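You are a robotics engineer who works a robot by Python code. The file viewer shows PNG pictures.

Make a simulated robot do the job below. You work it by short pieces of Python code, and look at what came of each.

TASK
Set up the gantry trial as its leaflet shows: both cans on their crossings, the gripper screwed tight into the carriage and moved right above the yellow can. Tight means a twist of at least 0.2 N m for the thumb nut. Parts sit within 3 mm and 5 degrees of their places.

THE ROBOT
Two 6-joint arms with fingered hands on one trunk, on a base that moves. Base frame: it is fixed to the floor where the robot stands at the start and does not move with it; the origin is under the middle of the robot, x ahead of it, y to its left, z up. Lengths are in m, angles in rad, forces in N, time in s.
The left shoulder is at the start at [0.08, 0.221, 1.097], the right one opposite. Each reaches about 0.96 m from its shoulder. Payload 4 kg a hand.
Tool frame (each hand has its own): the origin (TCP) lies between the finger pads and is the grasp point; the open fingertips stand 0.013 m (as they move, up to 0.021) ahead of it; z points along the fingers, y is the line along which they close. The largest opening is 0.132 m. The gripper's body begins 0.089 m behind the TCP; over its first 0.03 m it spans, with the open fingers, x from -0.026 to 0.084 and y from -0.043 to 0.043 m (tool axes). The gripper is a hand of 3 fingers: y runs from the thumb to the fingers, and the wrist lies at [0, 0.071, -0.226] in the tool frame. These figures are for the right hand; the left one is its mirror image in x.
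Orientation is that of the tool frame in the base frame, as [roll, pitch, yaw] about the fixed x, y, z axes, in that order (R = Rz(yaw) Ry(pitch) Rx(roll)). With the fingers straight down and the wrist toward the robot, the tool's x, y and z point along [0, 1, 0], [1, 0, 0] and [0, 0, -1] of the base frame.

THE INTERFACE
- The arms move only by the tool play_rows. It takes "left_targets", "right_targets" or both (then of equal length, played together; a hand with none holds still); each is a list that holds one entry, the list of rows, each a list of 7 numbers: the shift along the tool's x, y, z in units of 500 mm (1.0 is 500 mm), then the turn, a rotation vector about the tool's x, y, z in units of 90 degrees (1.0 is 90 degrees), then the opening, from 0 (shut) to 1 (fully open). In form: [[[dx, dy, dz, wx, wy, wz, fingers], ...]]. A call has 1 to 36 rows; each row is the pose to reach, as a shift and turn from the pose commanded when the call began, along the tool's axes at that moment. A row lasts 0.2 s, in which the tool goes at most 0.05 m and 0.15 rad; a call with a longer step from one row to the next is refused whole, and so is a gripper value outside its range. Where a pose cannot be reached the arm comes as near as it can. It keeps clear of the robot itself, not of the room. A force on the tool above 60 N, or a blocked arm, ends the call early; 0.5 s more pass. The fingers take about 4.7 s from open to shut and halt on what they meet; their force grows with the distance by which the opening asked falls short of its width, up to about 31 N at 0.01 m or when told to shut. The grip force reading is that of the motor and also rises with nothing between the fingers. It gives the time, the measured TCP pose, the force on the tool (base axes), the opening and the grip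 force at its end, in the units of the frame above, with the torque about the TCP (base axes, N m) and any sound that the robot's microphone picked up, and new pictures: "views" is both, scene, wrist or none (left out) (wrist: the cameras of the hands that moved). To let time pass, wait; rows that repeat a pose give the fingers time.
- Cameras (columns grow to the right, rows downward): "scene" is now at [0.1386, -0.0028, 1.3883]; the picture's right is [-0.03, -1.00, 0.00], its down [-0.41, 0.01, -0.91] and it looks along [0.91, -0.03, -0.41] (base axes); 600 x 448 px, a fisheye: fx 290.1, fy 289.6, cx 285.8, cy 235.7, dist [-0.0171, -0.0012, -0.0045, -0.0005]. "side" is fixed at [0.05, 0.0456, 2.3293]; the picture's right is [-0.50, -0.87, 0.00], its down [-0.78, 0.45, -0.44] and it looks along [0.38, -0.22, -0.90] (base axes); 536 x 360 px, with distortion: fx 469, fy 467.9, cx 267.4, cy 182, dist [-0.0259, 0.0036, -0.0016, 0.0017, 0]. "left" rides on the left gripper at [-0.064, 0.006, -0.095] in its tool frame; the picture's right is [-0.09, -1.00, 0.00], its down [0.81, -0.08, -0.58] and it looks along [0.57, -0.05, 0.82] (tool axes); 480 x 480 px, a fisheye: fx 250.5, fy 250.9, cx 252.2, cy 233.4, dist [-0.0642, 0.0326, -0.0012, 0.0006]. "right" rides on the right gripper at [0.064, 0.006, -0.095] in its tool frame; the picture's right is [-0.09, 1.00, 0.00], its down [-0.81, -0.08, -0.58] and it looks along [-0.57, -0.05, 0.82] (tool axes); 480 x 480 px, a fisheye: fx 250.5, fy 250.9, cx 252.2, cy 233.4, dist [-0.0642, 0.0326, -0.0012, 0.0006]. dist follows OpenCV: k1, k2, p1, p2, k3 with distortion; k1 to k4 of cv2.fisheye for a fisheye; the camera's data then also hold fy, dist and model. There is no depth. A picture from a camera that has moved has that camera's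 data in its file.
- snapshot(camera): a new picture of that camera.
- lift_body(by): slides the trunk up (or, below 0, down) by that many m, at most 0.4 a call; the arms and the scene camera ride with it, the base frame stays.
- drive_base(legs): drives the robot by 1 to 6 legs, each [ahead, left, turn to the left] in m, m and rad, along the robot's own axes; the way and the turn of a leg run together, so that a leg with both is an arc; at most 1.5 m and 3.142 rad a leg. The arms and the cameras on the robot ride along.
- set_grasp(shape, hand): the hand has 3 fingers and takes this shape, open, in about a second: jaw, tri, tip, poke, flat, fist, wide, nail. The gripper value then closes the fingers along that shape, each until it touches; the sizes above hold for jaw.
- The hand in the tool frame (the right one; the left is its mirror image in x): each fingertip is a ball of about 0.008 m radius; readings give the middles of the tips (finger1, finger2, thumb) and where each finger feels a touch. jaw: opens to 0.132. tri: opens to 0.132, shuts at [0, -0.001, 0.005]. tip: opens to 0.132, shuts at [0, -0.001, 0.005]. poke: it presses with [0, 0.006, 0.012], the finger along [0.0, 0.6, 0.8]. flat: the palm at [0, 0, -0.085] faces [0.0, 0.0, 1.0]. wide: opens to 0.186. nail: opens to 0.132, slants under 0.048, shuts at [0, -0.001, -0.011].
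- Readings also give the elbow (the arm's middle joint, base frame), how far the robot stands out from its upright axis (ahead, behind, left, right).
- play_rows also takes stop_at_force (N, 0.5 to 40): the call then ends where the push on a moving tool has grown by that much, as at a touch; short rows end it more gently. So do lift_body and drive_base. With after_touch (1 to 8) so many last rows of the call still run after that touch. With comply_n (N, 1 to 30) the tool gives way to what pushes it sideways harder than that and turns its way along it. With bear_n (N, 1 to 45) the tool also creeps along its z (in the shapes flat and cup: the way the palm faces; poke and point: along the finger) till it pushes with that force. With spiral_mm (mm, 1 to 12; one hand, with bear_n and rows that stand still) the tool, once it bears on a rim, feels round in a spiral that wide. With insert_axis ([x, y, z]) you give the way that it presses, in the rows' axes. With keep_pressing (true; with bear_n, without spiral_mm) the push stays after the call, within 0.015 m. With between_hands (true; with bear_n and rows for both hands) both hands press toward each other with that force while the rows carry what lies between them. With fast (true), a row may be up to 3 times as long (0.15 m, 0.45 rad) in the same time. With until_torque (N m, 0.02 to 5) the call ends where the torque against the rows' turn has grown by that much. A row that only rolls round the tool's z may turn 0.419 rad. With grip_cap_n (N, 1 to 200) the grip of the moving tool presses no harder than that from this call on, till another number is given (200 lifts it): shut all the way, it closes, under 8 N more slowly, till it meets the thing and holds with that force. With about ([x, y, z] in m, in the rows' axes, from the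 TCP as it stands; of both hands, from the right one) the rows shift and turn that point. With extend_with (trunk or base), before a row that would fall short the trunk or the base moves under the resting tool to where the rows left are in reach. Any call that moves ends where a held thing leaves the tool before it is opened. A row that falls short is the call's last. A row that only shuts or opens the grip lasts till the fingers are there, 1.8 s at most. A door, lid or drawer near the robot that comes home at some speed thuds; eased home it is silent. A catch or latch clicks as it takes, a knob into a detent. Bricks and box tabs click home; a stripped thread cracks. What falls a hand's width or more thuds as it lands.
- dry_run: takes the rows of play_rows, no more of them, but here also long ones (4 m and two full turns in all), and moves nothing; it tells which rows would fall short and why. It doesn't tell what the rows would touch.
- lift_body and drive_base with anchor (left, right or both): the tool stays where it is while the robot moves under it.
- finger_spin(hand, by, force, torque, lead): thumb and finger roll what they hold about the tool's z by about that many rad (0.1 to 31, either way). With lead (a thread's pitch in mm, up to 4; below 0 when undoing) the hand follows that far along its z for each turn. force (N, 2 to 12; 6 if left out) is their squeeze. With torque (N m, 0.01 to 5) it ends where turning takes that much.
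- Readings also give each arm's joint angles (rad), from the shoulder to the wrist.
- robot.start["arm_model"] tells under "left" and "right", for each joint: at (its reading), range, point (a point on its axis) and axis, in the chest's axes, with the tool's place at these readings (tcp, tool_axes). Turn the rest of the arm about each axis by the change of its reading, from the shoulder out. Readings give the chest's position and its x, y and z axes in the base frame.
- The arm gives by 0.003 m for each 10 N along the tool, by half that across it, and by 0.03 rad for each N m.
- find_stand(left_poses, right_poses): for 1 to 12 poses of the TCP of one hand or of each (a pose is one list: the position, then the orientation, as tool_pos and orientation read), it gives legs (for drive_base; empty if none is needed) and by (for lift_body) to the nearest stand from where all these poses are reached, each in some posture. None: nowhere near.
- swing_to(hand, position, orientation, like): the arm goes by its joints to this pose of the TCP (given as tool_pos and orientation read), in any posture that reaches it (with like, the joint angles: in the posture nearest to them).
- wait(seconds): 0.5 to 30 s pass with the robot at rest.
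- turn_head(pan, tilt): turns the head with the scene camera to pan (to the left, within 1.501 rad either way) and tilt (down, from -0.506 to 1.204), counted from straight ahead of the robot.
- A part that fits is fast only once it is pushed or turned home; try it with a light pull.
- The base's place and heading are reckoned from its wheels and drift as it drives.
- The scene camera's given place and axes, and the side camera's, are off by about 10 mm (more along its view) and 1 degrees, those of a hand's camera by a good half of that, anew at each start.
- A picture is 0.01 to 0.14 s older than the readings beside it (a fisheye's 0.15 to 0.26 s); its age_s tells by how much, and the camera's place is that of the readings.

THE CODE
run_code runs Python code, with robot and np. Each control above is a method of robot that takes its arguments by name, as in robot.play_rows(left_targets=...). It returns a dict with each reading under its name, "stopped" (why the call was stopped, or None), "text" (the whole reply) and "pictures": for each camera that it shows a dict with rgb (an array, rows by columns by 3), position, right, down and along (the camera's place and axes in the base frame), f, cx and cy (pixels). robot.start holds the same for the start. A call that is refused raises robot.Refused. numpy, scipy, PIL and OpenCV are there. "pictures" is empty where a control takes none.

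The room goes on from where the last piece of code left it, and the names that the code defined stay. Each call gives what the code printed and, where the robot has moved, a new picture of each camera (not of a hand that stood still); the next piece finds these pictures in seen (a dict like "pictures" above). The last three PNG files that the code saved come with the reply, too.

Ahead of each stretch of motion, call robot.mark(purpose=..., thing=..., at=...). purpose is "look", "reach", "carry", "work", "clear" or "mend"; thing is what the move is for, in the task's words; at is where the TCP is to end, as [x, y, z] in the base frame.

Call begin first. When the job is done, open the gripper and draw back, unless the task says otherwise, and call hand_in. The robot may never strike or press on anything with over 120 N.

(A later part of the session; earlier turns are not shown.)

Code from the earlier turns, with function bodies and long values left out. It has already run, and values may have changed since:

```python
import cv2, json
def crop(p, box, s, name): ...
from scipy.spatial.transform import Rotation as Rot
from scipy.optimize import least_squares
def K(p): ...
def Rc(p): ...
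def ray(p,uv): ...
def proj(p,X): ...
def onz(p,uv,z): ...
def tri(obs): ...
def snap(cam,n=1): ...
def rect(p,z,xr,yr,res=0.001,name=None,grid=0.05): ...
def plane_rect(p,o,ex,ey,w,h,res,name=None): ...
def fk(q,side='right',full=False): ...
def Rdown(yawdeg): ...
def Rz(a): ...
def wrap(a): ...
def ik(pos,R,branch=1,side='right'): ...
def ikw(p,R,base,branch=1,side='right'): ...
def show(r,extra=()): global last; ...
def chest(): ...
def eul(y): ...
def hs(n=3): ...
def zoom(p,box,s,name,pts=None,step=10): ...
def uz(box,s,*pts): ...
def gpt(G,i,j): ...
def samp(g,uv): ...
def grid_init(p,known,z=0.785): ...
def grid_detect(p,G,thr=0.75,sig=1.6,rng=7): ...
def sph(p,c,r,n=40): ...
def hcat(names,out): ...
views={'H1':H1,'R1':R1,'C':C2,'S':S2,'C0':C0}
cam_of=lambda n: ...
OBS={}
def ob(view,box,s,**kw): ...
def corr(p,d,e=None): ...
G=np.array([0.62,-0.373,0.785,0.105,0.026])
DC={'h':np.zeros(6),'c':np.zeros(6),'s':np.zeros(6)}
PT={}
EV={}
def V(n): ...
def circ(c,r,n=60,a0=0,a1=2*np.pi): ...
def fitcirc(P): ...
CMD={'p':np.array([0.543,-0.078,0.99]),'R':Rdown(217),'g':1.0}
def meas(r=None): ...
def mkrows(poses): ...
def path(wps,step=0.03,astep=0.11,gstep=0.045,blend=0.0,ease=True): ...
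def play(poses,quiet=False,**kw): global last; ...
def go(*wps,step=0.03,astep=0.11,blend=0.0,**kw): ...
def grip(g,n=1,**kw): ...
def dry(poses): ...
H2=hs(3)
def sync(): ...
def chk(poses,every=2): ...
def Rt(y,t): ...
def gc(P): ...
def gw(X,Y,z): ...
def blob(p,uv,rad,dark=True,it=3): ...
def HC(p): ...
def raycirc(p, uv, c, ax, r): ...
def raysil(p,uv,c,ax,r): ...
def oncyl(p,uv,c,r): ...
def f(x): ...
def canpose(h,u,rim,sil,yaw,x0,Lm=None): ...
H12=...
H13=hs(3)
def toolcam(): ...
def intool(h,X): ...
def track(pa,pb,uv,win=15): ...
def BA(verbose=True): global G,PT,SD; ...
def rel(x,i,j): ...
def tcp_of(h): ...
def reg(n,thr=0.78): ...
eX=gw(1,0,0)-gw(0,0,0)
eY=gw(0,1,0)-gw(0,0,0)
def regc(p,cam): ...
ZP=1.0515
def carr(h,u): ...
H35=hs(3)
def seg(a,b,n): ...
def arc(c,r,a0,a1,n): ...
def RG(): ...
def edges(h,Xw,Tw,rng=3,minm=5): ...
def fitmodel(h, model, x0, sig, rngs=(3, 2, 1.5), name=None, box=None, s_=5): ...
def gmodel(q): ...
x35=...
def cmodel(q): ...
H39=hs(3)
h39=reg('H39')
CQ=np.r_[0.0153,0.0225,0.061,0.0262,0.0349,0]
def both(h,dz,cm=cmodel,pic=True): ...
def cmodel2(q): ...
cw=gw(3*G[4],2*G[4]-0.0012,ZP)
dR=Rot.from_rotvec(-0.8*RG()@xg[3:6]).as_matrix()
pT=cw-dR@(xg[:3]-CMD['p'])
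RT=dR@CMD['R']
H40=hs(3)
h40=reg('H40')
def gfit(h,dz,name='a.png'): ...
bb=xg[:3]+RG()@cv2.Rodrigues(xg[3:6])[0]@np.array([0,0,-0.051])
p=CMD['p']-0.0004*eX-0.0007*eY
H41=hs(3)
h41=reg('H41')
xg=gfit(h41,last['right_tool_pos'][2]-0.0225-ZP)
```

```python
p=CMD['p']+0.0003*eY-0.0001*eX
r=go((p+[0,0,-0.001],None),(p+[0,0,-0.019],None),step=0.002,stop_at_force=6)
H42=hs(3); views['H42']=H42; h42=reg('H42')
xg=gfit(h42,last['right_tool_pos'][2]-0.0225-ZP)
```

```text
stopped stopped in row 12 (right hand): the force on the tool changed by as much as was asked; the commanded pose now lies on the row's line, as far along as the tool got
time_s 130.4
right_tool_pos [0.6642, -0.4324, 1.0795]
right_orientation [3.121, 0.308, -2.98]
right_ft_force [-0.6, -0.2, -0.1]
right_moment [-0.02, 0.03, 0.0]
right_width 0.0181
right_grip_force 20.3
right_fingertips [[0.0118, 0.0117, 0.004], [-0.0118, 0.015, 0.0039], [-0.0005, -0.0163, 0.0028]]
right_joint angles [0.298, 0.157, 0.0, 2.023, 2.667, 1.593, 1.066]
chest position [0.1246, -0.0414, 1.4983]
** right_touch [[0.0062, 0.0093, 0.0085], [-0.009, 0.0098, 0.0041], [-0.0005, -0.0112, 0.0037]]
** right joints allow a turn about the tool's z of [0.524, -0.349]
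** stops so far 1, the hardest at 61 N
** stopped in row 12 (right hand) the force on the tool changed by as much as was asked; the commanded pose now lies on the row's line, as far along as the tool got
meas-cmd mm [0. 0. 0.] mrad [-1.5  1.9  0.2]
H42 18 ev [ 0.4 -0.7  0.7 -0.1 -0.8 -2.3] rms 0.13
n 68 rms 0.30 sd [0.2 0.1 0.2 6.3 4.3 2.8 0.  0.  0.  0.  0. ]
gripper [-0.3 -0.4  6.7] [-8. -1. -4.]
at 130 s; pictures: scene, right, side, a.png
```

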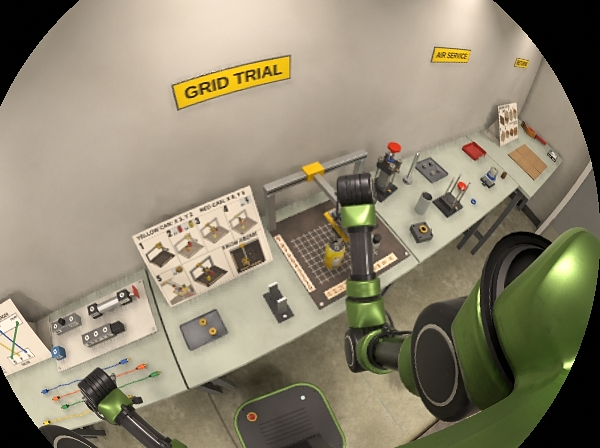

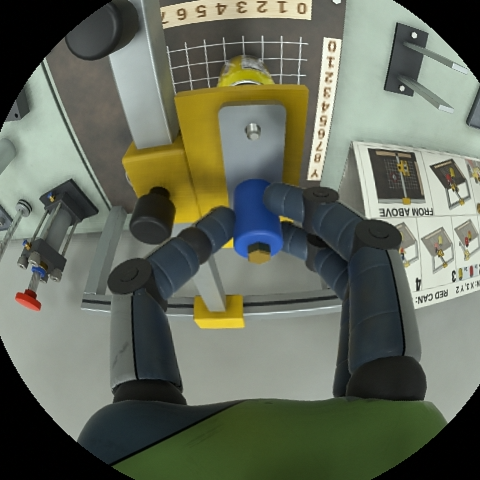

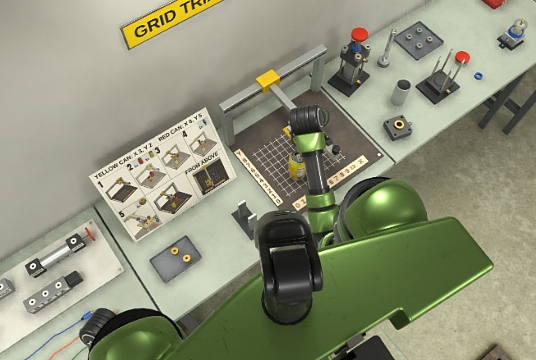

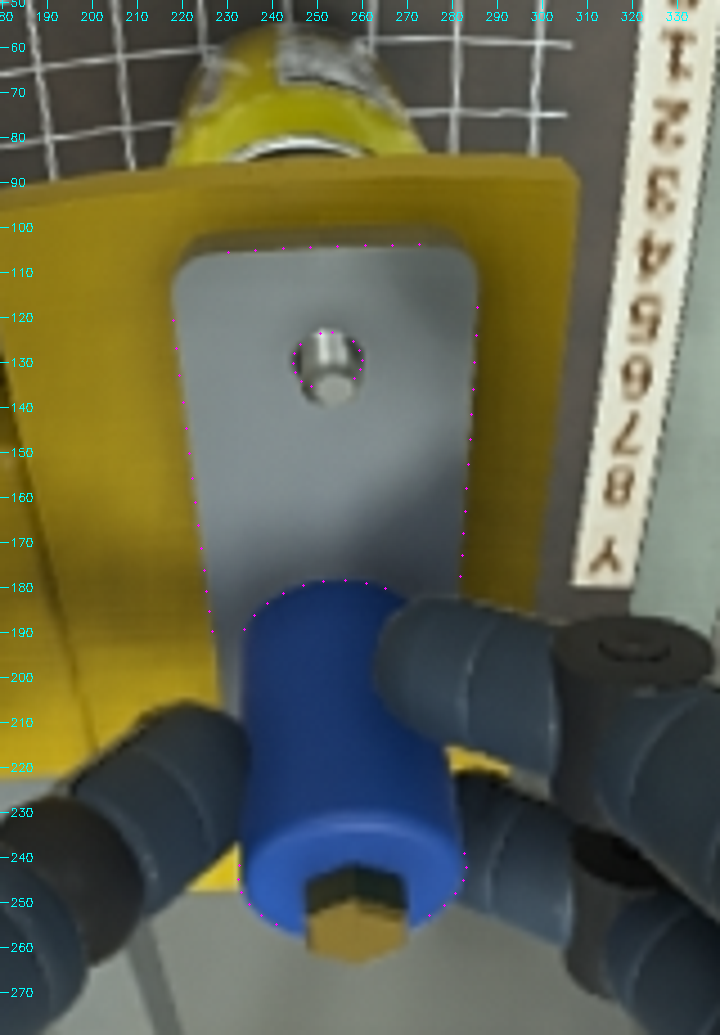

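```python
robot.mark(purpose='clear',thing='gripper',at=[float(v) for v in CMD['p']+[0,0,0.055]])
CMD['p']=np.r_[p[:2],1.0795]
r=grip(0.28,quiet=True)
r=go((CMD['p']+[0,0,0.035],None),(CMD['p']+[0,0.02,0.06],Rt(196,10)),step=0.02,astep=0.06)
H43=hs(3); views['H43']=H43; h43=reg('H43')
zoom(H43,(140,50,300,230),6,'a.png',np.vstack([proj(h43,circ(cw+s_*0.042*eY+[0,0,0.0125],0.0025,20)) for s_ in (-1,1)]+[proj(h43,cw+cmodel2(CQ)[:,:3]@RG().T)]))
h13=HC(H13)
zoom(H12,(345,95,405,180),8,'t1.png',np.vstack([proj(V('H12'),circ(PT[k]+[0,0,z],0.012,30)) for k in ('nut1','nut2') for z in (0,-0.016)]))
zoom(H2,(280,215,340,300),8,'t2.png',np.vstack([proj(V('H2'),circ(PT[k]+[0,0,z],0.012,30)) for k in ('nut1','nut2') for z in (0,-0.016)])); hcat(['t1.png','t2.png'],'b.png')
```

```text
stopped None
time_s 133.4
right_tool_pos [0.6635, -0.4124, 1.1408]
right_orientation [3.141, 0.173, -2.867]
right_ft_force [-0.1, 0.0, -0.1]
right_moment [0.0, -0.02, -0.02]
right_width 0.0365
right_grip_force 0.0
right_fingertips [[0.0119, 0.0268, 0.0061], [-0.0119, 0.0262, 0.0048], [-0.0004, -0.0278, 0.0046]]
right_joint angles [0.23, 0.29, 0.0, 2.063, 2.602, 1.801, 0.853]
chest position [0.125, -0.0411, 1.4984]
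** right joints allow a turn about the tool's z of [0.349, -0.349]
** stops so far 1, the hardest at 61 N
meas-cmd mm [0.1 0.2 1.3] mrad [ 0.1  1.6 -4.6]
H43 19 ev [ 1.1 -0.5 -0.7  2.1 -3.2 -5.5] rms 0.12
at 133 s; pictures: scene, right, side, a.png, b.png
```

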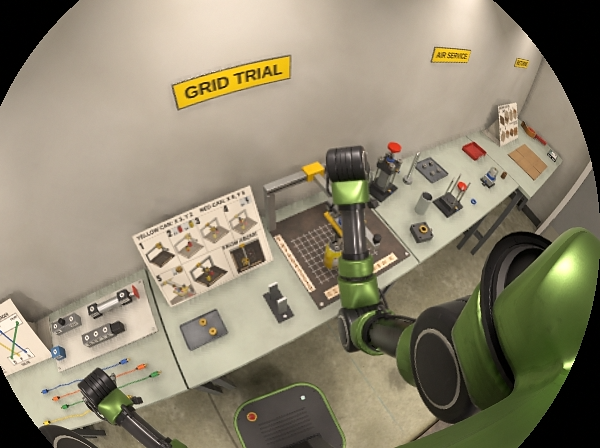

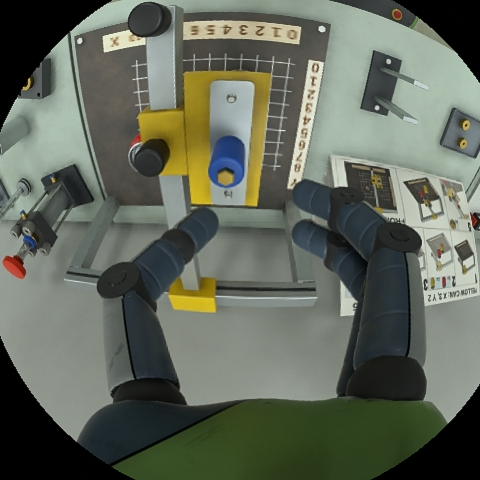

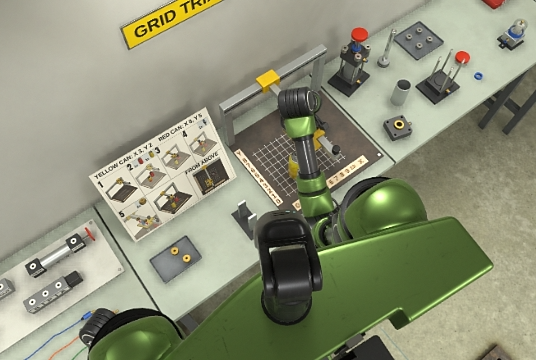

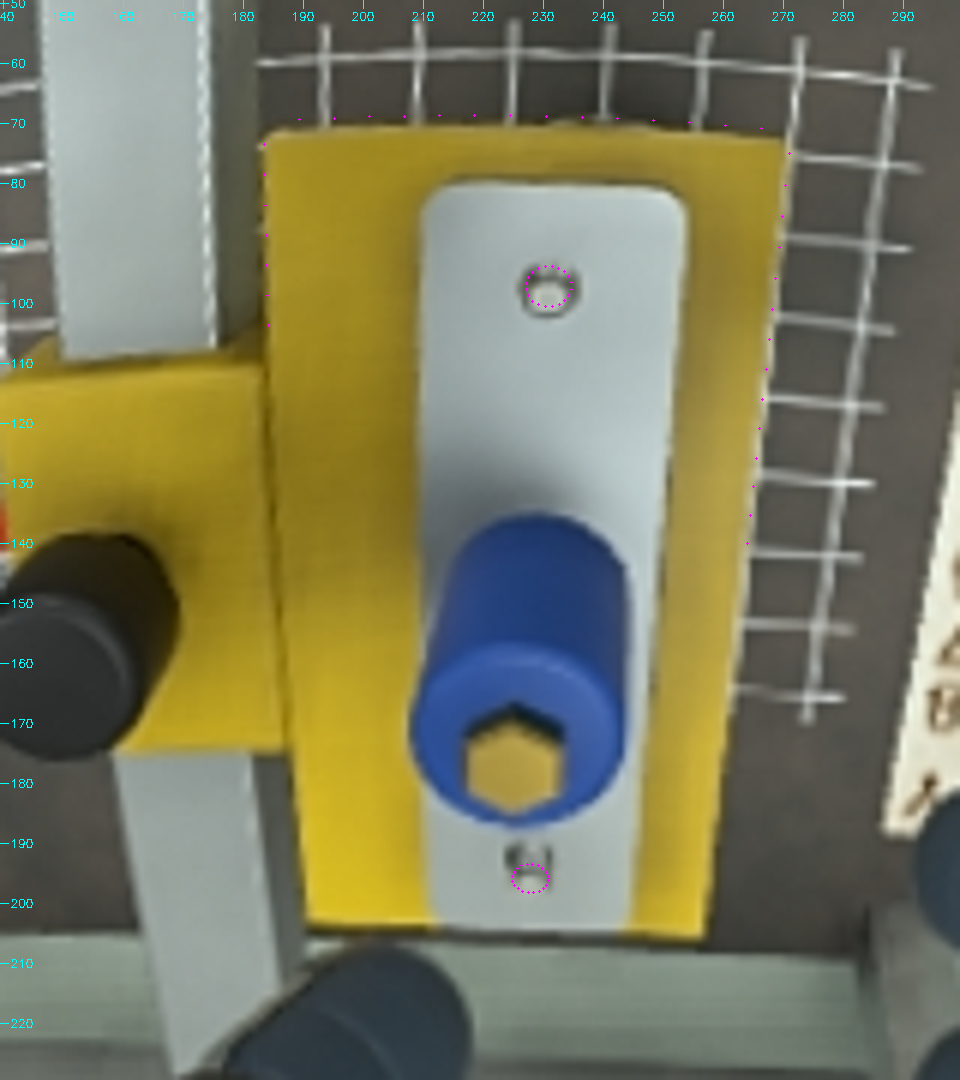

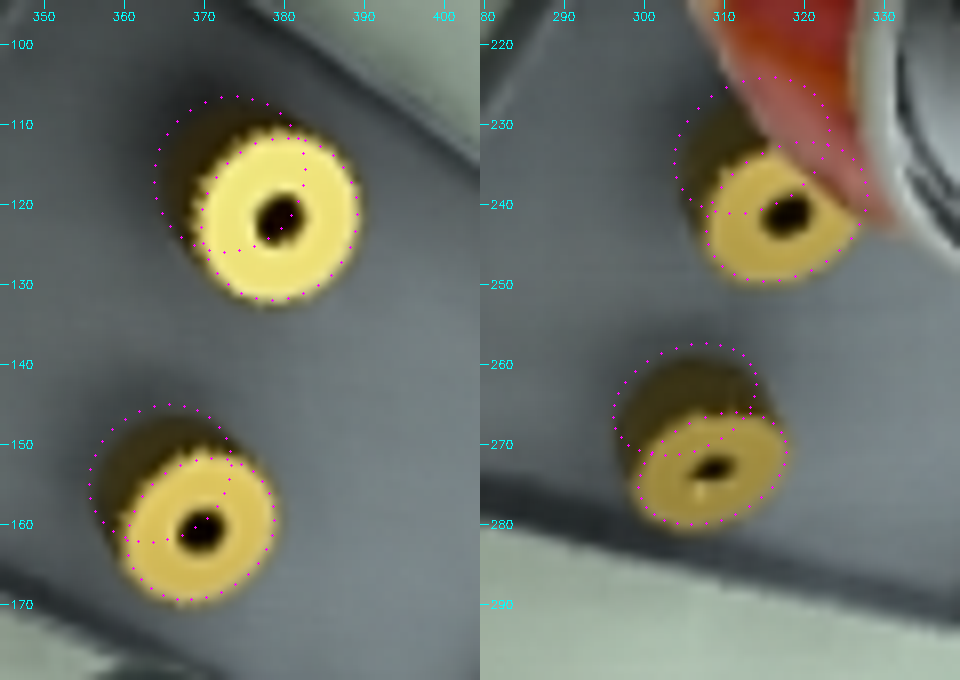

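```python
n2=PT['nut2'].copy()
robot.mark(purpose='reach',thing='thumb nut',at=[float(n2[0]),float(n2[1]),0.822])
r=robot.set_grasp(shape='tip',hand='right'); show(r); CMD['g']=1.0
ps=path([(gw(-0.05,0.04,1.135),Rt(208,6),0.86),((0.6,-0.13,1.04),Rt(222,2),0.62),((n2[0],n2[1]-0.015,0.91),Rt(225,0),0.38),((n2[0],n2[1],0.86),Rt(225,0),0.31)],0.035,0.11,blend=2)
chk(ps); d=robot.dry_run(right_targets=[mkrows(ps)])['text']; print(d)
if 'every row' in d:
    r=play(ps)
    H44=hs(3); h44=HC(H44)
    pts=np.vstack([proj(h44,circ(PT[k]+[0,0,z],0.0126,30)) for k in ('nut1','nut2') for z in (0,-0.013)]+[sph(toolcam(),t,0.008) for t in H44['tips']])
    zoom(H44,(170,130,350,290),6,'a.png',pts)
```

```text
stopped None
time_s 134.3
right_tool_pos [0.6637, -0.4123, 1.1411]
right_orientation [3.141, 0.173, -2.865]
right_ft_force [0.1, 0.1, -0.6]
right_moment [0.0, -0.01, 0.0]
right_width 0.1317
right_grip_force 0.1
right_fingertips [[0.0117, 0.0733, 0.0056], [-0.0126, 0.0717, 0.0065], [0.0001, -0.0744, 0.0054]]
right_joint angles [0.23, 0.291, 0.0, 2.061, 2.602, 1.801, 0.853]
chest position [0.1249, -0.0411, 1.4984]
** stops so far 1, the hardest at 61 N
[ 0.662 -0.404  1.139] [0.21 0.28 2.07 2.6  1.8  0.85] 0.000 m 0.21 j5 [ 0.34 -0.29  1.15]
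[ 0.65  -0.346  1.137] [0.08 0.24 2.12 2.57 1.84 0.82] 0.000 m 0.17 j5 [ 0.33 -0.27  1.14]
[ 0.636 -0.282  1.122] [-0.08  0.19  2.15  2.53  1.86  0.84] 0.000 m 0.15 j5 [ 0.31 -0.25  1.14]
[ 0.622 -0.223  1.09 ] [-0.24  0.12  2.12  2.5   1.83  0.93] 0.000 m 0.18 j5 [ 0.29 -0.24  1.13]
[ 0.608 -0.164  1.058] [-0.39  0.09  2.05  2.47  1.8   1.02] 0.000 m 0.20 j5 [ 0.27 -0.23  1.13]
[ 0.596 -0.107  1.022] [-0.54  0.09  1.94  2.45  1.78  1.14] 0.000 m 0.23 j5 [ 0.27 -0.22  1.13]
[ 0.588 -0.053  0.981] [-0.66  0.13  1.77  2.44  1.75  1.3 ] 0.000 m 0.26 j5 [ 0.27 -0.21  1.13]
[0.579 0.001 0.939] [-0.77  0.19  1.57  2.44  1.7   1.45] 0.000 m 0.30 j5 [ 0.28 -0.19  1.14]
[0.574 0.044 0.89 ] [-0.84  0.27  1.32  2.44  1.62  1.6 ] 0.000 m 0.39 j5 [ 0.29 -0.16  1.15]
[0.573 0.054 0.86 ] [-0.85  0.3   1.18  2.45  1.55  1.68] 0.000 m 0.42 j4 [ 0.3  -0.15  1.15]
every row is in reach
right fingertips at the last pose, as now bent (base frame): [[0.514, 0.097, 0.855], [0.532, 0.114, 0.855], [0.627, 0.002, 0.858]]
stopped None
time_s 139.3
right_tool_pos [0.5752, 0.0558, 0.8616]
right_orientation [-3.139, 0.002, -2.357]
right_ft_force [0.4, -0.6, 1.3]
right_moment [-0.01, -0.01, 0.04]
right_width 0.0412
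right_grip_force 0.1
right_fingertips [[0.0121, 0.0281, 0.0051], [-0.0119, 0.0289, 0.0055], [0.0007, -0.0297, 0.0038]]
right_joint angles [-0.85, 0.302, 0.0, 1.197, 2.44, 1.557, 1.672]
chest position [0.1245, -0.0393, 1.4987]
** right joints allow a turn about the tool's z of [1.047, -1.047]
** stops so far 1, the hardest at 61 N
meas-cmd mm [1.8 2.  1.6] mrad [-0.4 -3.2 -0.8]
at 139 s; pictures: scene, right, side, a.png
```

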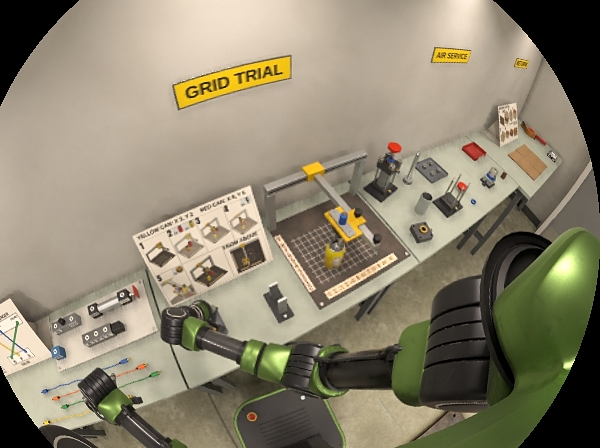

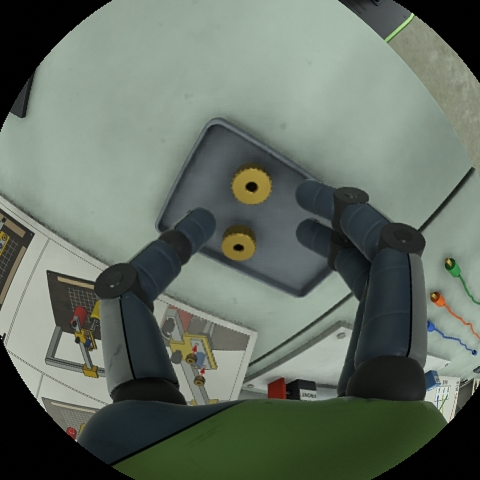

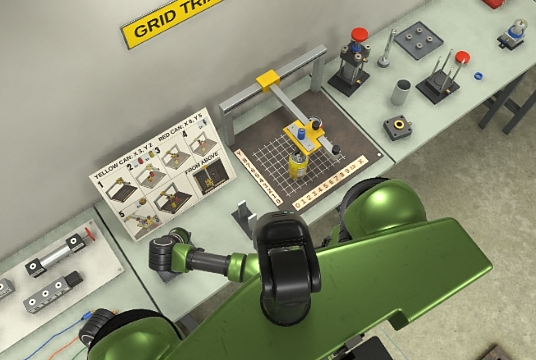

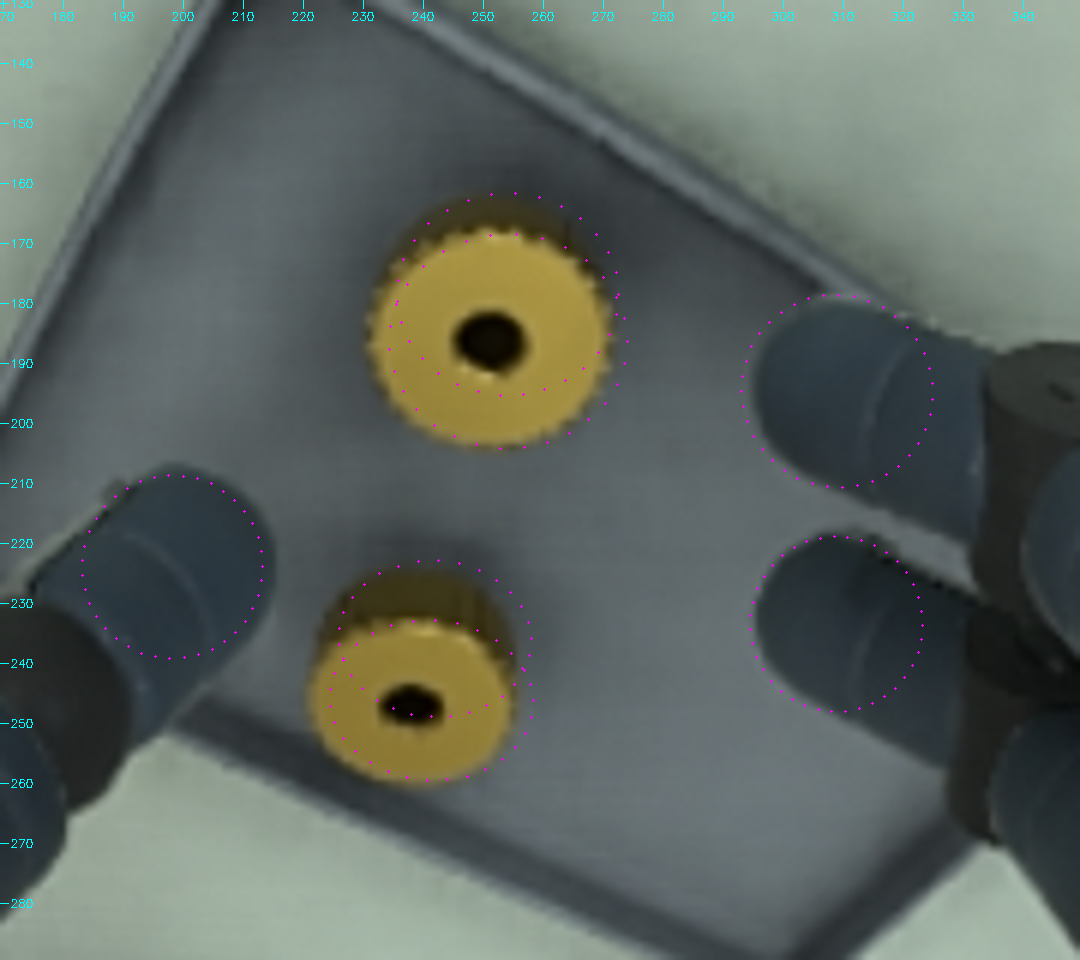

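```python
b=(170,130)
views['H44']=H44
ob('H44',b,6,nut2=(490,343),nut1=(412,706))
s=least_squares(lambda e:np.r_[(proj(corr(H44,DC['h'],e),[PT['nut1'],PT['nut2']])-np.array([OBS[('H44','nut1')],OBS[('H44','nut2')]])).ravel()/0.3,e/np.array([.0012]*3+[.003]*3)],np.zeros(6)); EV['H44']=s.x; h44=V('H44'); print(s.x)
X,e_=tri([(h44,(217,121)),(V('H12'),(354.5,82.5)),(V('H1'),(307,184))]); print('rim corner',X,gc(X),e_)
print('rim line',gc(onz(h44,uz(b,6,(400,14),(600,130),(830,270)),X[2])),'nut',gc(n2))
print('tcp',tcp_of(h44)[0]-CMD['p'], intool(h44,n2))
def nmodel(q):
    r,hh,rh=q
    return np.vstack([arc((0,0,0),r,0,350,36),arc((0,0,-hh),r,270,350,10)])
xn=fitmodel(h44,nmodel,np.r_[n2,0,0,0,0.013,0.013,0.0035],[.002,.002,1e-5,1e-5,1e-5,1e-5,.002,.003,1e-5]); print(xn)
xn=fitmodel(h44,nmodel,np.r_[PT['nut1'],0,0,0,0.013,0.013,0.0035],[.002,.002,1e-5,1e-5,1e-5,1e-5,.002,.003,1e-5]); print(xn)
for y in (195,205,215): print(y,ikw((n2[0],n2[1],0.822),Rt(y,0),chest())[2], gc(n2+Rt(y,0)@np.array([0.012,0.025,0])))
```

```text
[-0.0006  0.0016 -0.0009  0.0009  0.0014  0.0021]
rim corner [0.5561 0.0113 0.8067] [[-0.375  -0.0106  0.8067]] [array([ 0.2, -0.1]), array([ 0.1, -0. ]), array([-0.2,  0.1])]
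rim line [[-0.3894 -0.0106  0.8067]
 [-0.4149 -0.0114  0.8067]
 [-0.4466 -0.013   0.8067]] nut [[-0.4153  0.0112  0.8227]]
tcp [0.0005 0.0031 0.0024] [ 0.0027 -0.0018  0.0397]
n 46 rms 0.38 sd [0.1 0.1 0.  0.  0.  0.  0.1 0.5 0. ]
[ 0.5731  0.0538  0.8227  0.     -0.     -0.      0.0123  0.0123  0.0035]
n 46 rms 0.35 sd [0.1 0.1 0.  0.  0.  0.  0.1 0.3 0. ]
[0.6173 0.0775 0.8221 0.     0.     0.     0.0125 0.0119 0.0035]
195 [1.0406 1.6186 0.6039 0.2975 0.3245 0.813 ] [[-0.4382 -0.0044  0.8227]]
205 [1.0294 1.5737 0.6766 0.3534 0.3915 0.9583] [[-0.4352 -0.0082  0.8227]]
215 [1.0218 1.5291 0.7463 0.3953 0.4703 1.1018] [[-0.4315 -0.0113  0.8227]]
at 139 s; pictures: none, as the robot has not moved
```

```python
Rn=Rt(202,0); off=tcp_of(h44)[0]-CMD['p']
pn=np.array([0.5732,0.0538,0.8213])-0.85*off-Rn@np.array([0,-0.001,0])
r=go((pn+[0,0,0.014],Rn,0.28),(pn,Rn,0.27),step=0.006,astep=0.1,stop_at_force=3)
H45=hs(3); h45=HC(H45); tc=toolcam(); tc['rgb']=H45['rgb']
pts=np.vstack([proj(tc,circ(np.array([0,0,z]),0.0125,30)) for z in (-0.0012,0.011)]+[sph(toolcam(),t,0.008) for t in H45['tips']])
zoom(H45,(170,150,350,300),6,'a.png',pts)
zoom(H35,(420,115,475,195),12,'b.png')
```

```text
stopped stopped in row 9 (right hand): the force on the tool changed by as much as was asked; the commanded pose now lies on the row's line, as far along as the tool got
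time_s 141.8
right_tool_pos [0.5733, 0.0526, 0.8282]
right_orientation [3.14, 0.0, -2.754]
right_ft_force [0.6, 0.2, 1.5]
right_moment [0.04, 0.03, -0.03]
right_width 0.0358
right_grip_force 0.0
right_fingertips [[0.0118, 0.0262, 0.0051], [-0.0122, 0.0254, 0.0057], [0.0005, -0.0268, 0.0044]]
right_joint angles [-0.833, 0.412, 0.0, 0.93, 2.52, 1.665, 2.061]
chest position [0.125, -0.0394, 1.4987]
** right_touch [[0.0163, 0.0241, 0.015], None, None]
** right joints allow a turn about the tool's z of [0.698, -1.571]
** stops so far 1, the hardest at 61 N
** stopped in row 9 (right hand) the force on the tool changed by as much as was asked; the commanded pose now lies on the row's line, as far along as the tool got
meas-cmd mm [0. 0. 0.] mrad [1.5 0.6 3.6]
at 142 s; pictures: scene, right, side, a.png, b.png
```

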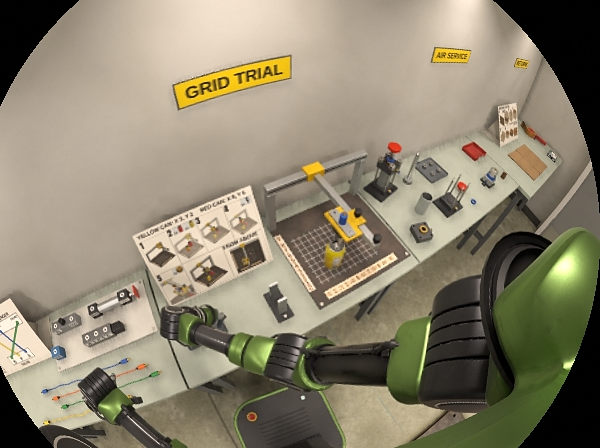

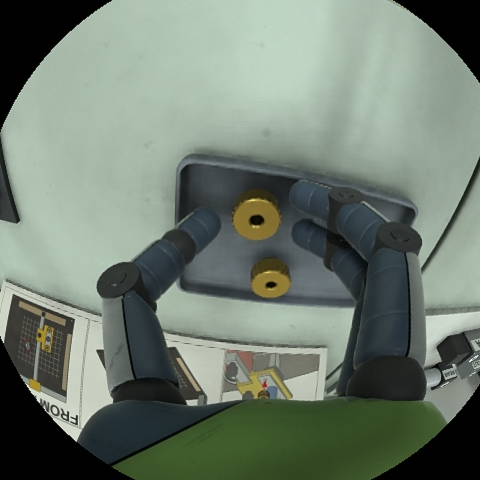

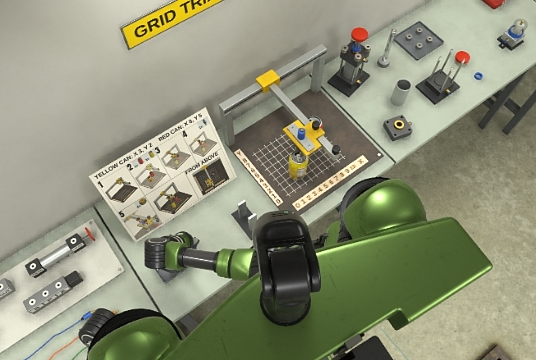

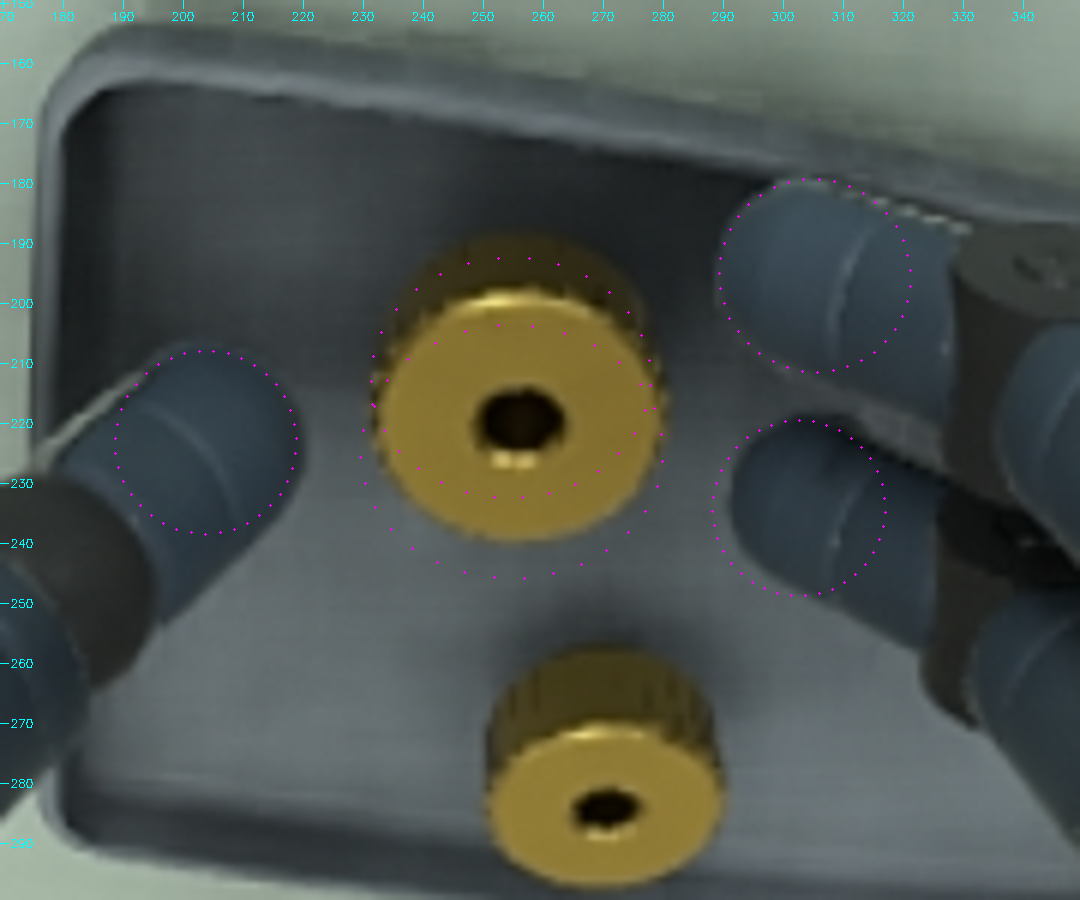

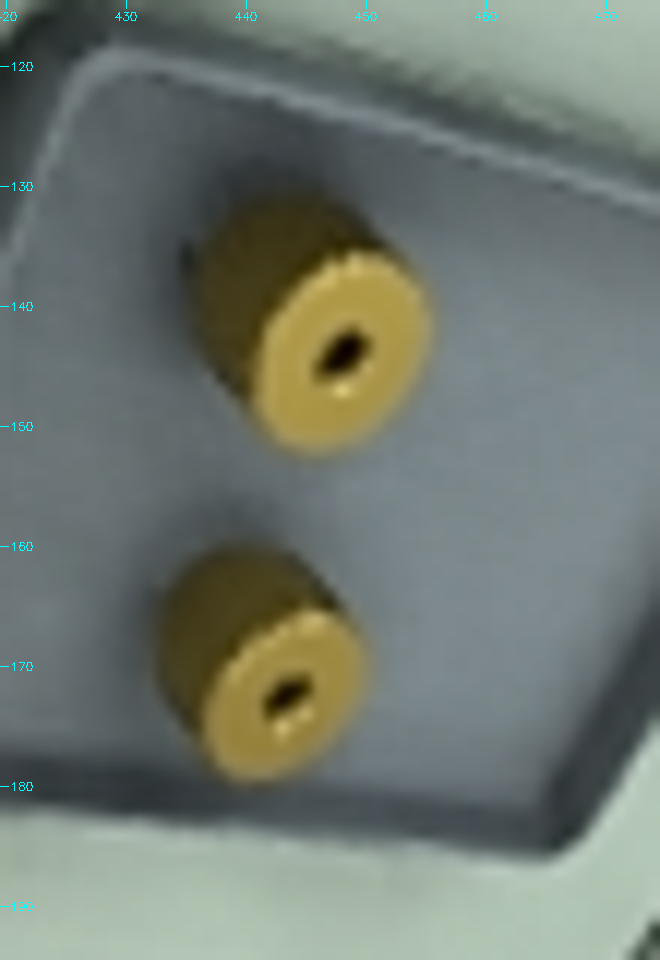

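```python
b=(170,150)
e=least_squares(lambda e:np.r_[(proj(corr(H45,DC['h'],e),[PT['nut1'],PT['nut2']])-np.array(uz(b,6,(606,811),(519,425)))).ravel()/0.3,e/np.array([.0012]*3+[.003]*3)],np.zeros(6)).x; print(e)
h45=corr(H45,DC['h'],e); o=intool(h45,n2); print(o)
p=CMD['p']+CMD['R']@np.array([o[0],o[1]+0.0005,0])
Rn=Rt(187,0)
r=go((p+[0,0,0.001],Rt(198,0),0.26),(p+[0,0,0.0],Rn,0.24),(p+[0,0,-(o[2]+0.0012)],Rn,0.24),step=0.003,astep=0.1,stop_at_force=3)
H46=hs(3); tc=toolcam(); tc['rgb']=H46['rgb']
pts=np.vstack([proj(tc,circ(np.array([0,0,z]),0.0125,30)) for z in (-0.0012,0.011)]+[sph(toolcam(),t,0.008) for t in H46['tips']])
zoom(H46,(170,150,350,300),6,'a.png',pts)
```

```text
[-0.0003  0.0001 -0.0015 -0.0007  0.0019  0.0021]
[-0.0007  0.0005  0.0049]
stopped None
time_s 143.9
right_tool_pos [0.5743, 0.0532, 0.8226]
right_orientation [3.141, 0.001, -3.023]
right_ft_force [0.2, 0.4, -0.1]
right_moment [0.02, 0.0, 0.0]
right_width 0.0317
right_grip_force 0.1
right_fingertips [[0.0111, 0.0246, 0.0053], [-0.0122, 0.024, 0.0049], [0.0003, -0.0254, 0.0036]]
right_joint angles [-0.813, 0.497, 0.0, 0.773, 2.62, 1.737, 2.304]
chest position [0.1247, -0.0392, 1.4987]
** right joints allow a turn about the tool's z of [0.349, -1.745]
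** stops so far 1, the hardest at 61 N
meas-cmd mm [ 0.7 -0.6  0.5] mrad [ 0.7 -0.9 -3.6]
at 144 s; pictures: scene, right, side, a.png
```

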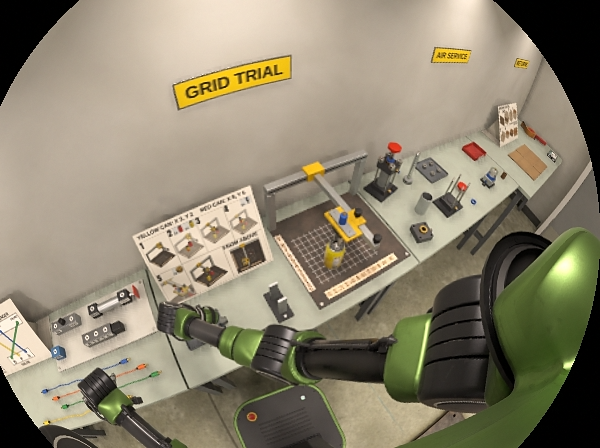

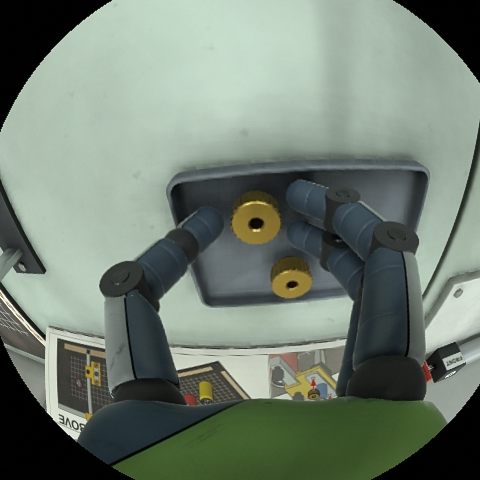

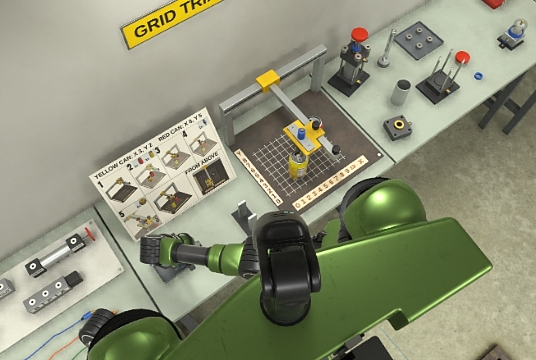

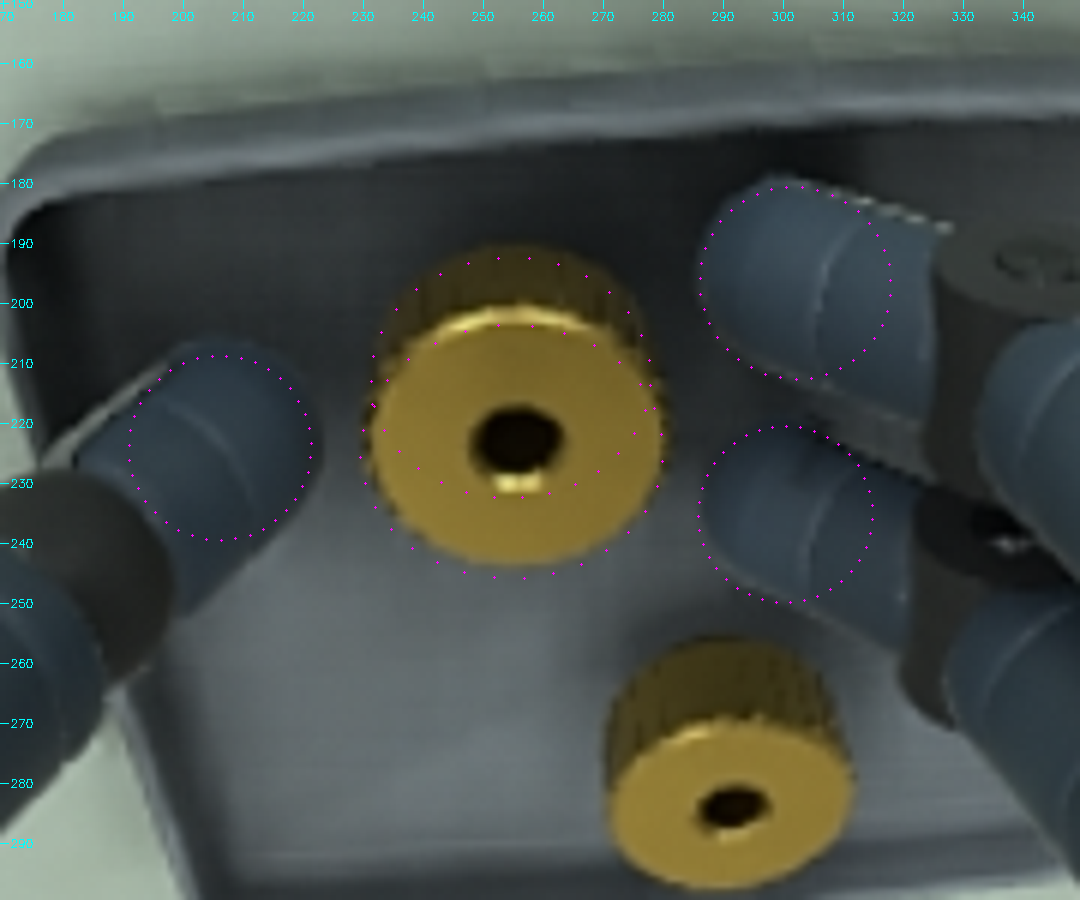

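```python
p=CMD['p']+CMD['R']@np.array([0.0005,0.0005,0.001])
r=play([(p,CMD['R'],0.24),(p,CMD['R'],0.0),(p,CMD['R'],0.0)],grip_cap_n=9)
robot.mark(purpose='carry',thing='thumb nut',at=[float(v) for v in cw+0.042*eY+[0,0,0.03]])
r=go((p+[0,0,0.04],Rt(200,0)),step=0.01)
H47=hs(3); tc=toolcam(); tc['rgb']=H47['rgb']
pts=np.vstack([proj(tc,circ(np.array([0,0,z]),0.0125,30)) for z in (-0.0012,0.011)])
zoom(H47,(170,150,350,300),6,'a.png',pts)
```

```text
stopped None
time_s 145.9
right_tool_pos [0.5747, 0.054, 0.8206]
right_orientation [3.141, 0.001, -3.023]
right_ft_force [0.7, -0.7, 0.7]
right_moment [0.04, 0.03, -0.02]
right_width 0.0154
right_grip_force 7.3
right_fingertips [[0.0122, 0.0155, 0.0054], [-0.0116, 0.0166, 0.0061], [-0.0002, -0.016, 0.0047]]
right_joint angles [-0.815, 0.499, 0.0, 0.764, 2.62, 1.731, 2.309]
chest position [0.1247, -0.0391, 1.4987]
** left_mean force [0.02, 0.25, 0.13]
** right_mean force [0.24, -0.18, 0.37]
** right_touch [[0.0078, 0.011, 0.0051], [-0.009, 0.0115, 0.0059], [0.0009, -0.0095, 0.0035]]
** right joints allow a turn about the tool's z of [0.349, -1.745]
** stops so far 1, the hardest at 61 N
meas-cmd mm [ 1.7 -0.3 -0.5] mrad [ 0.7 -0.9 -3.6]
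stopped None
time_s 147.6
right_tool_pos [0.5731, 0.0542, 0.8606]
right_orientation [-3.14, -0.003, -2.795]
right_ft_force [0.2, 0.0, -0.5]
right_moment [-0.01, 0.01, 0.02]
right_width 0.0161
right_grip_force 9.2
right_fingertips [[0.0122, 0.0155, 0.0054], [-0.0119, 0.0167, 0.0048], [-0.0002, -0.016, 0.0047]]
right_joint angles [-0.833, 0.394, 0.0, 1.058, 2.522, 1.78, 2.028]
chest position [0.1246, -0.0393, 1.4987]
** right_touch [[0.0081, 0.0111, 0.0056], [-0.0094, 0.011, 0.005], [-0.0002, -0.0102, 0.0034]]
** right joints allow a turn about the tool's z of [0.698, -1.571]
** stops so far 1, the hardest at 61 N
meas-cmd mm [ 0.1 -0.1 -0.5] mrad [-2.5  2.3 -2.5]
at 148 s; pictures: scene, right, side, a.png
```

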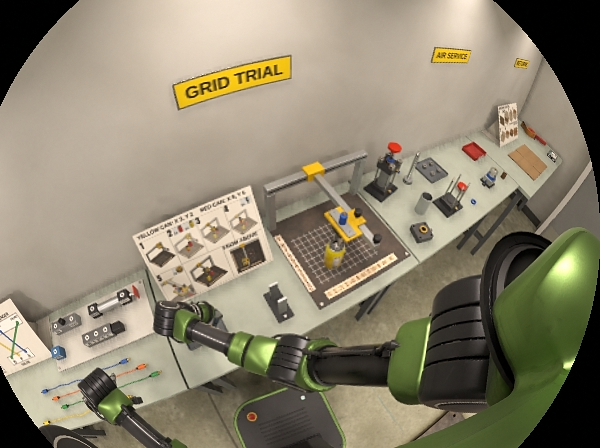

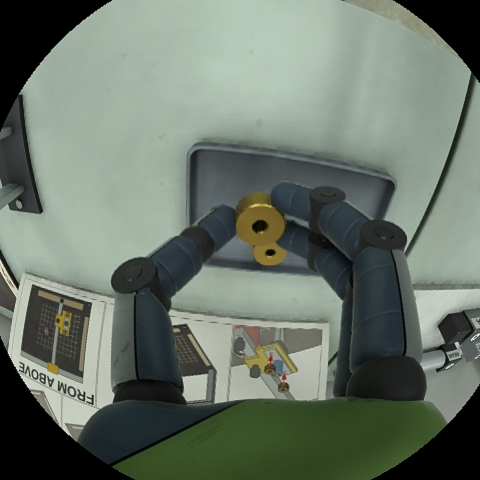

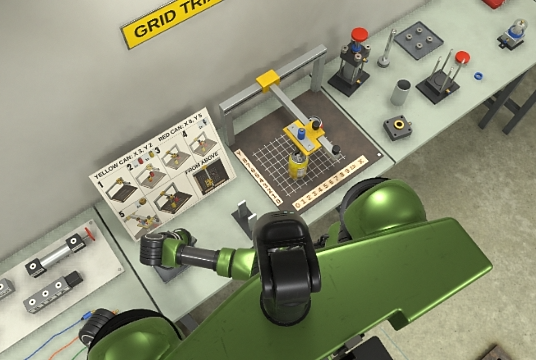

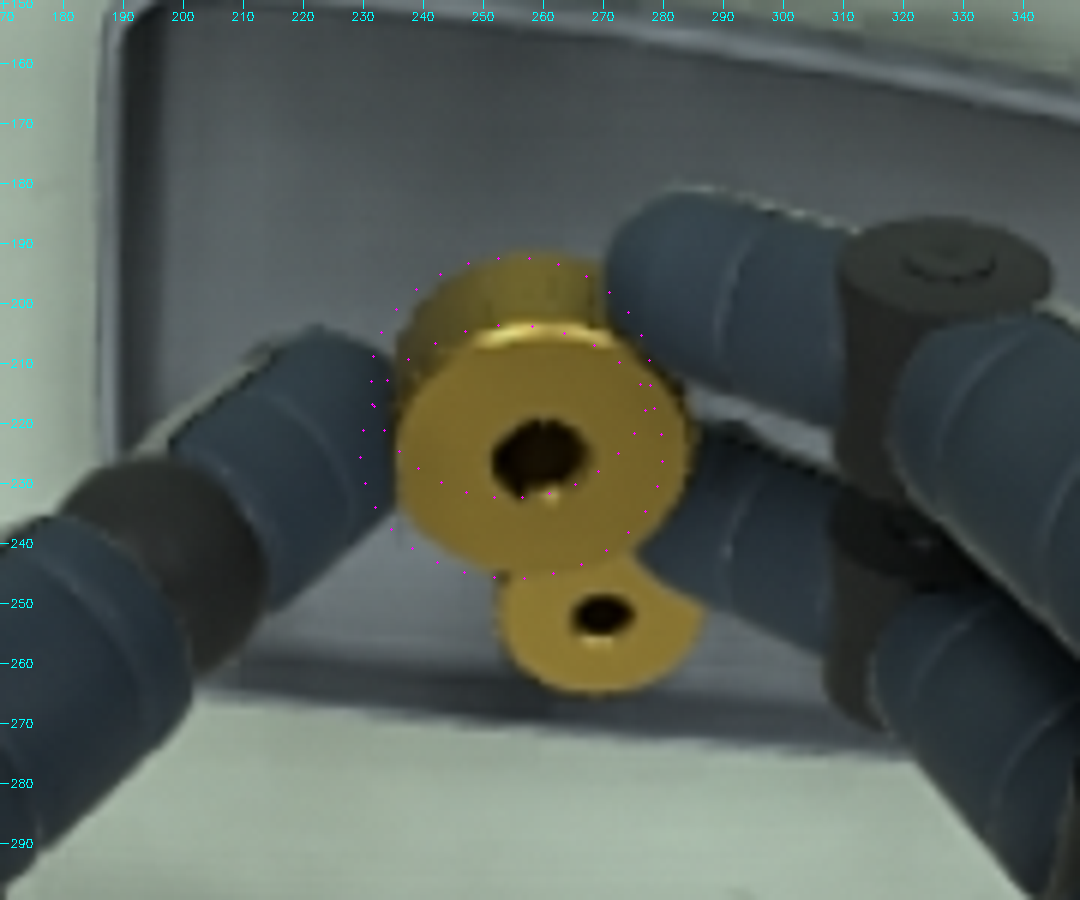

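```python
sf=cw+0.042*eY+[0,0,0.0125]; sn=cw-0.042*eY+[0,0,0.0125]
Rs=Rt(192,0)
pf=sf-Rs@np.array([-0.0003,0.0025,0])+[0,0,0.04]
ps=path([((0.585,0.0,0.96),Rt(216,0)),((0.63,-0.14,1.05),Rt(215,0)),(gw(-0.01,0.092,1.122),Rt(198,0)),(pf+[0,0.01,0.012],Rs),(pf,Rs)],0.035,0.11,blend=2)
chk(ps); d=robot.dry_run(right_targets=[mkrows(ps)])['text']; print(d)
if 'every row' in d:
    r=play(ps)
    H48=hs(3); views['H48']=H48; h48=reg('H48')
    zoom(H48,(205,110,305,260),7,'a.png',np.vstack([proj(h48,circ(s_,0.0025,20)) for s_ in (sf,sn)]))
```

```text
[0.576 0.039 0.889] [-0.81  0.33  1.22  2.48  1.8   1.88] 0.000 m 0.20 j5 [ 0.31 -0.15  1.16]
[0.584 0.005 0.947] [-0.76  0.25  1.51  2.43  1.83  1.58] 0.000 m 0.18 j5 [ 0.3  -0.17  1.14]
[ 0.599 -0.044  0.988] [-0.66  0.2   1.7   2.41  1.84  1.38] 0.000 m 0.16 j5 [ 0.29 -0.19  1.14]
[ 0.617 -0.098  1.023] [-0.53  0.19  1.82  2.41  1.85  1.22] 0.000 m 0.16 j5 [ 0.3  -0.21  1.14]
[ 0.635 -0.155  1.055] [-0.4   0.2   1.9   2.42  1.86  1.08] 0.000 m 0.15 j5 [ 0.31 -0.22  1.14]
[ 0.655 -0.215  1.077] [-0.25  0.24  1.92  2.43  1.87  1.  ] 0.000 m 0.14 j5 [ 0.33 -0.23  1.14]
[ 0.676 -0.275  1.099] [-0.11  0.3   1.9   2.44  1.88  0.94] 0.000 m 0.13 j5 [ 0.35 -0.24  1.15]
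[ 0.695 -0.336  1.118] [0.02 0.38 1.84 2.45 1.87 0.9 ] 0.000 m 0.14 j5 [ 0.38 -0.26  1.17]
[ 0.705 -0.401  1.115] [0.15 0.43 1.76 2.48 1.82 0.89] 0.000 m 0.18 j5 [ 0.39 -0.29  1.17]
[ 0.707 -0.429  1.104] [0.2  0.43 1.71 2.49 1.78 0.9 ] 0.000 m 0.23 j5 [ 0.39 -0.3   1.17]
every row is in reach
right fingertips at the last pose, as now bent (base frame): [[0.691, -0.416, 1.099], [0.714, -0.41, 1.099], [0.71, -0.445, 1.1]]
stopped None
time_s 152.4
right_tool_pos [0.7075, -0.4292, 1.104]
right_orientation [3.14, 0.002, -2.932]
right_ft_force [0.2, -0.1, -0.9]
right_moment [-0.01, 0.02, 0.04]
right_width 0.0161
right_grip_force 9.5
right_fingertips [[0.0122, 0.0155, 0.0054], [-0.0124, 0.016, 0.0051], [0.0002, -0.0172, 0.0034]]
right_joint angles [0.201, 0.431, 0.0, 1.724, 2.498, 1.78, 0.901]
chest position [0.1253, -0.0404, 1.4977]
** right_touch [[0.0083, 0.0113, 0.0049], [-0.009, 0.0109, 0.0046], [0.001, -0.0102, 0.0036]]
** right joints allow a turn about the tool's z of [0.349, -0.524]
** stops so far 1, the hardest at 61 N
meas-cmd mm [ 0.4 -0.6  0. ] mrad [ 2.  -1.6  0.2]
H48 1 ev [ 0.9 -0.5  0.2 -1.3 -2.2  1. ] rms 0.05
at 152 s; pictures: scene, right, side, a.png
```

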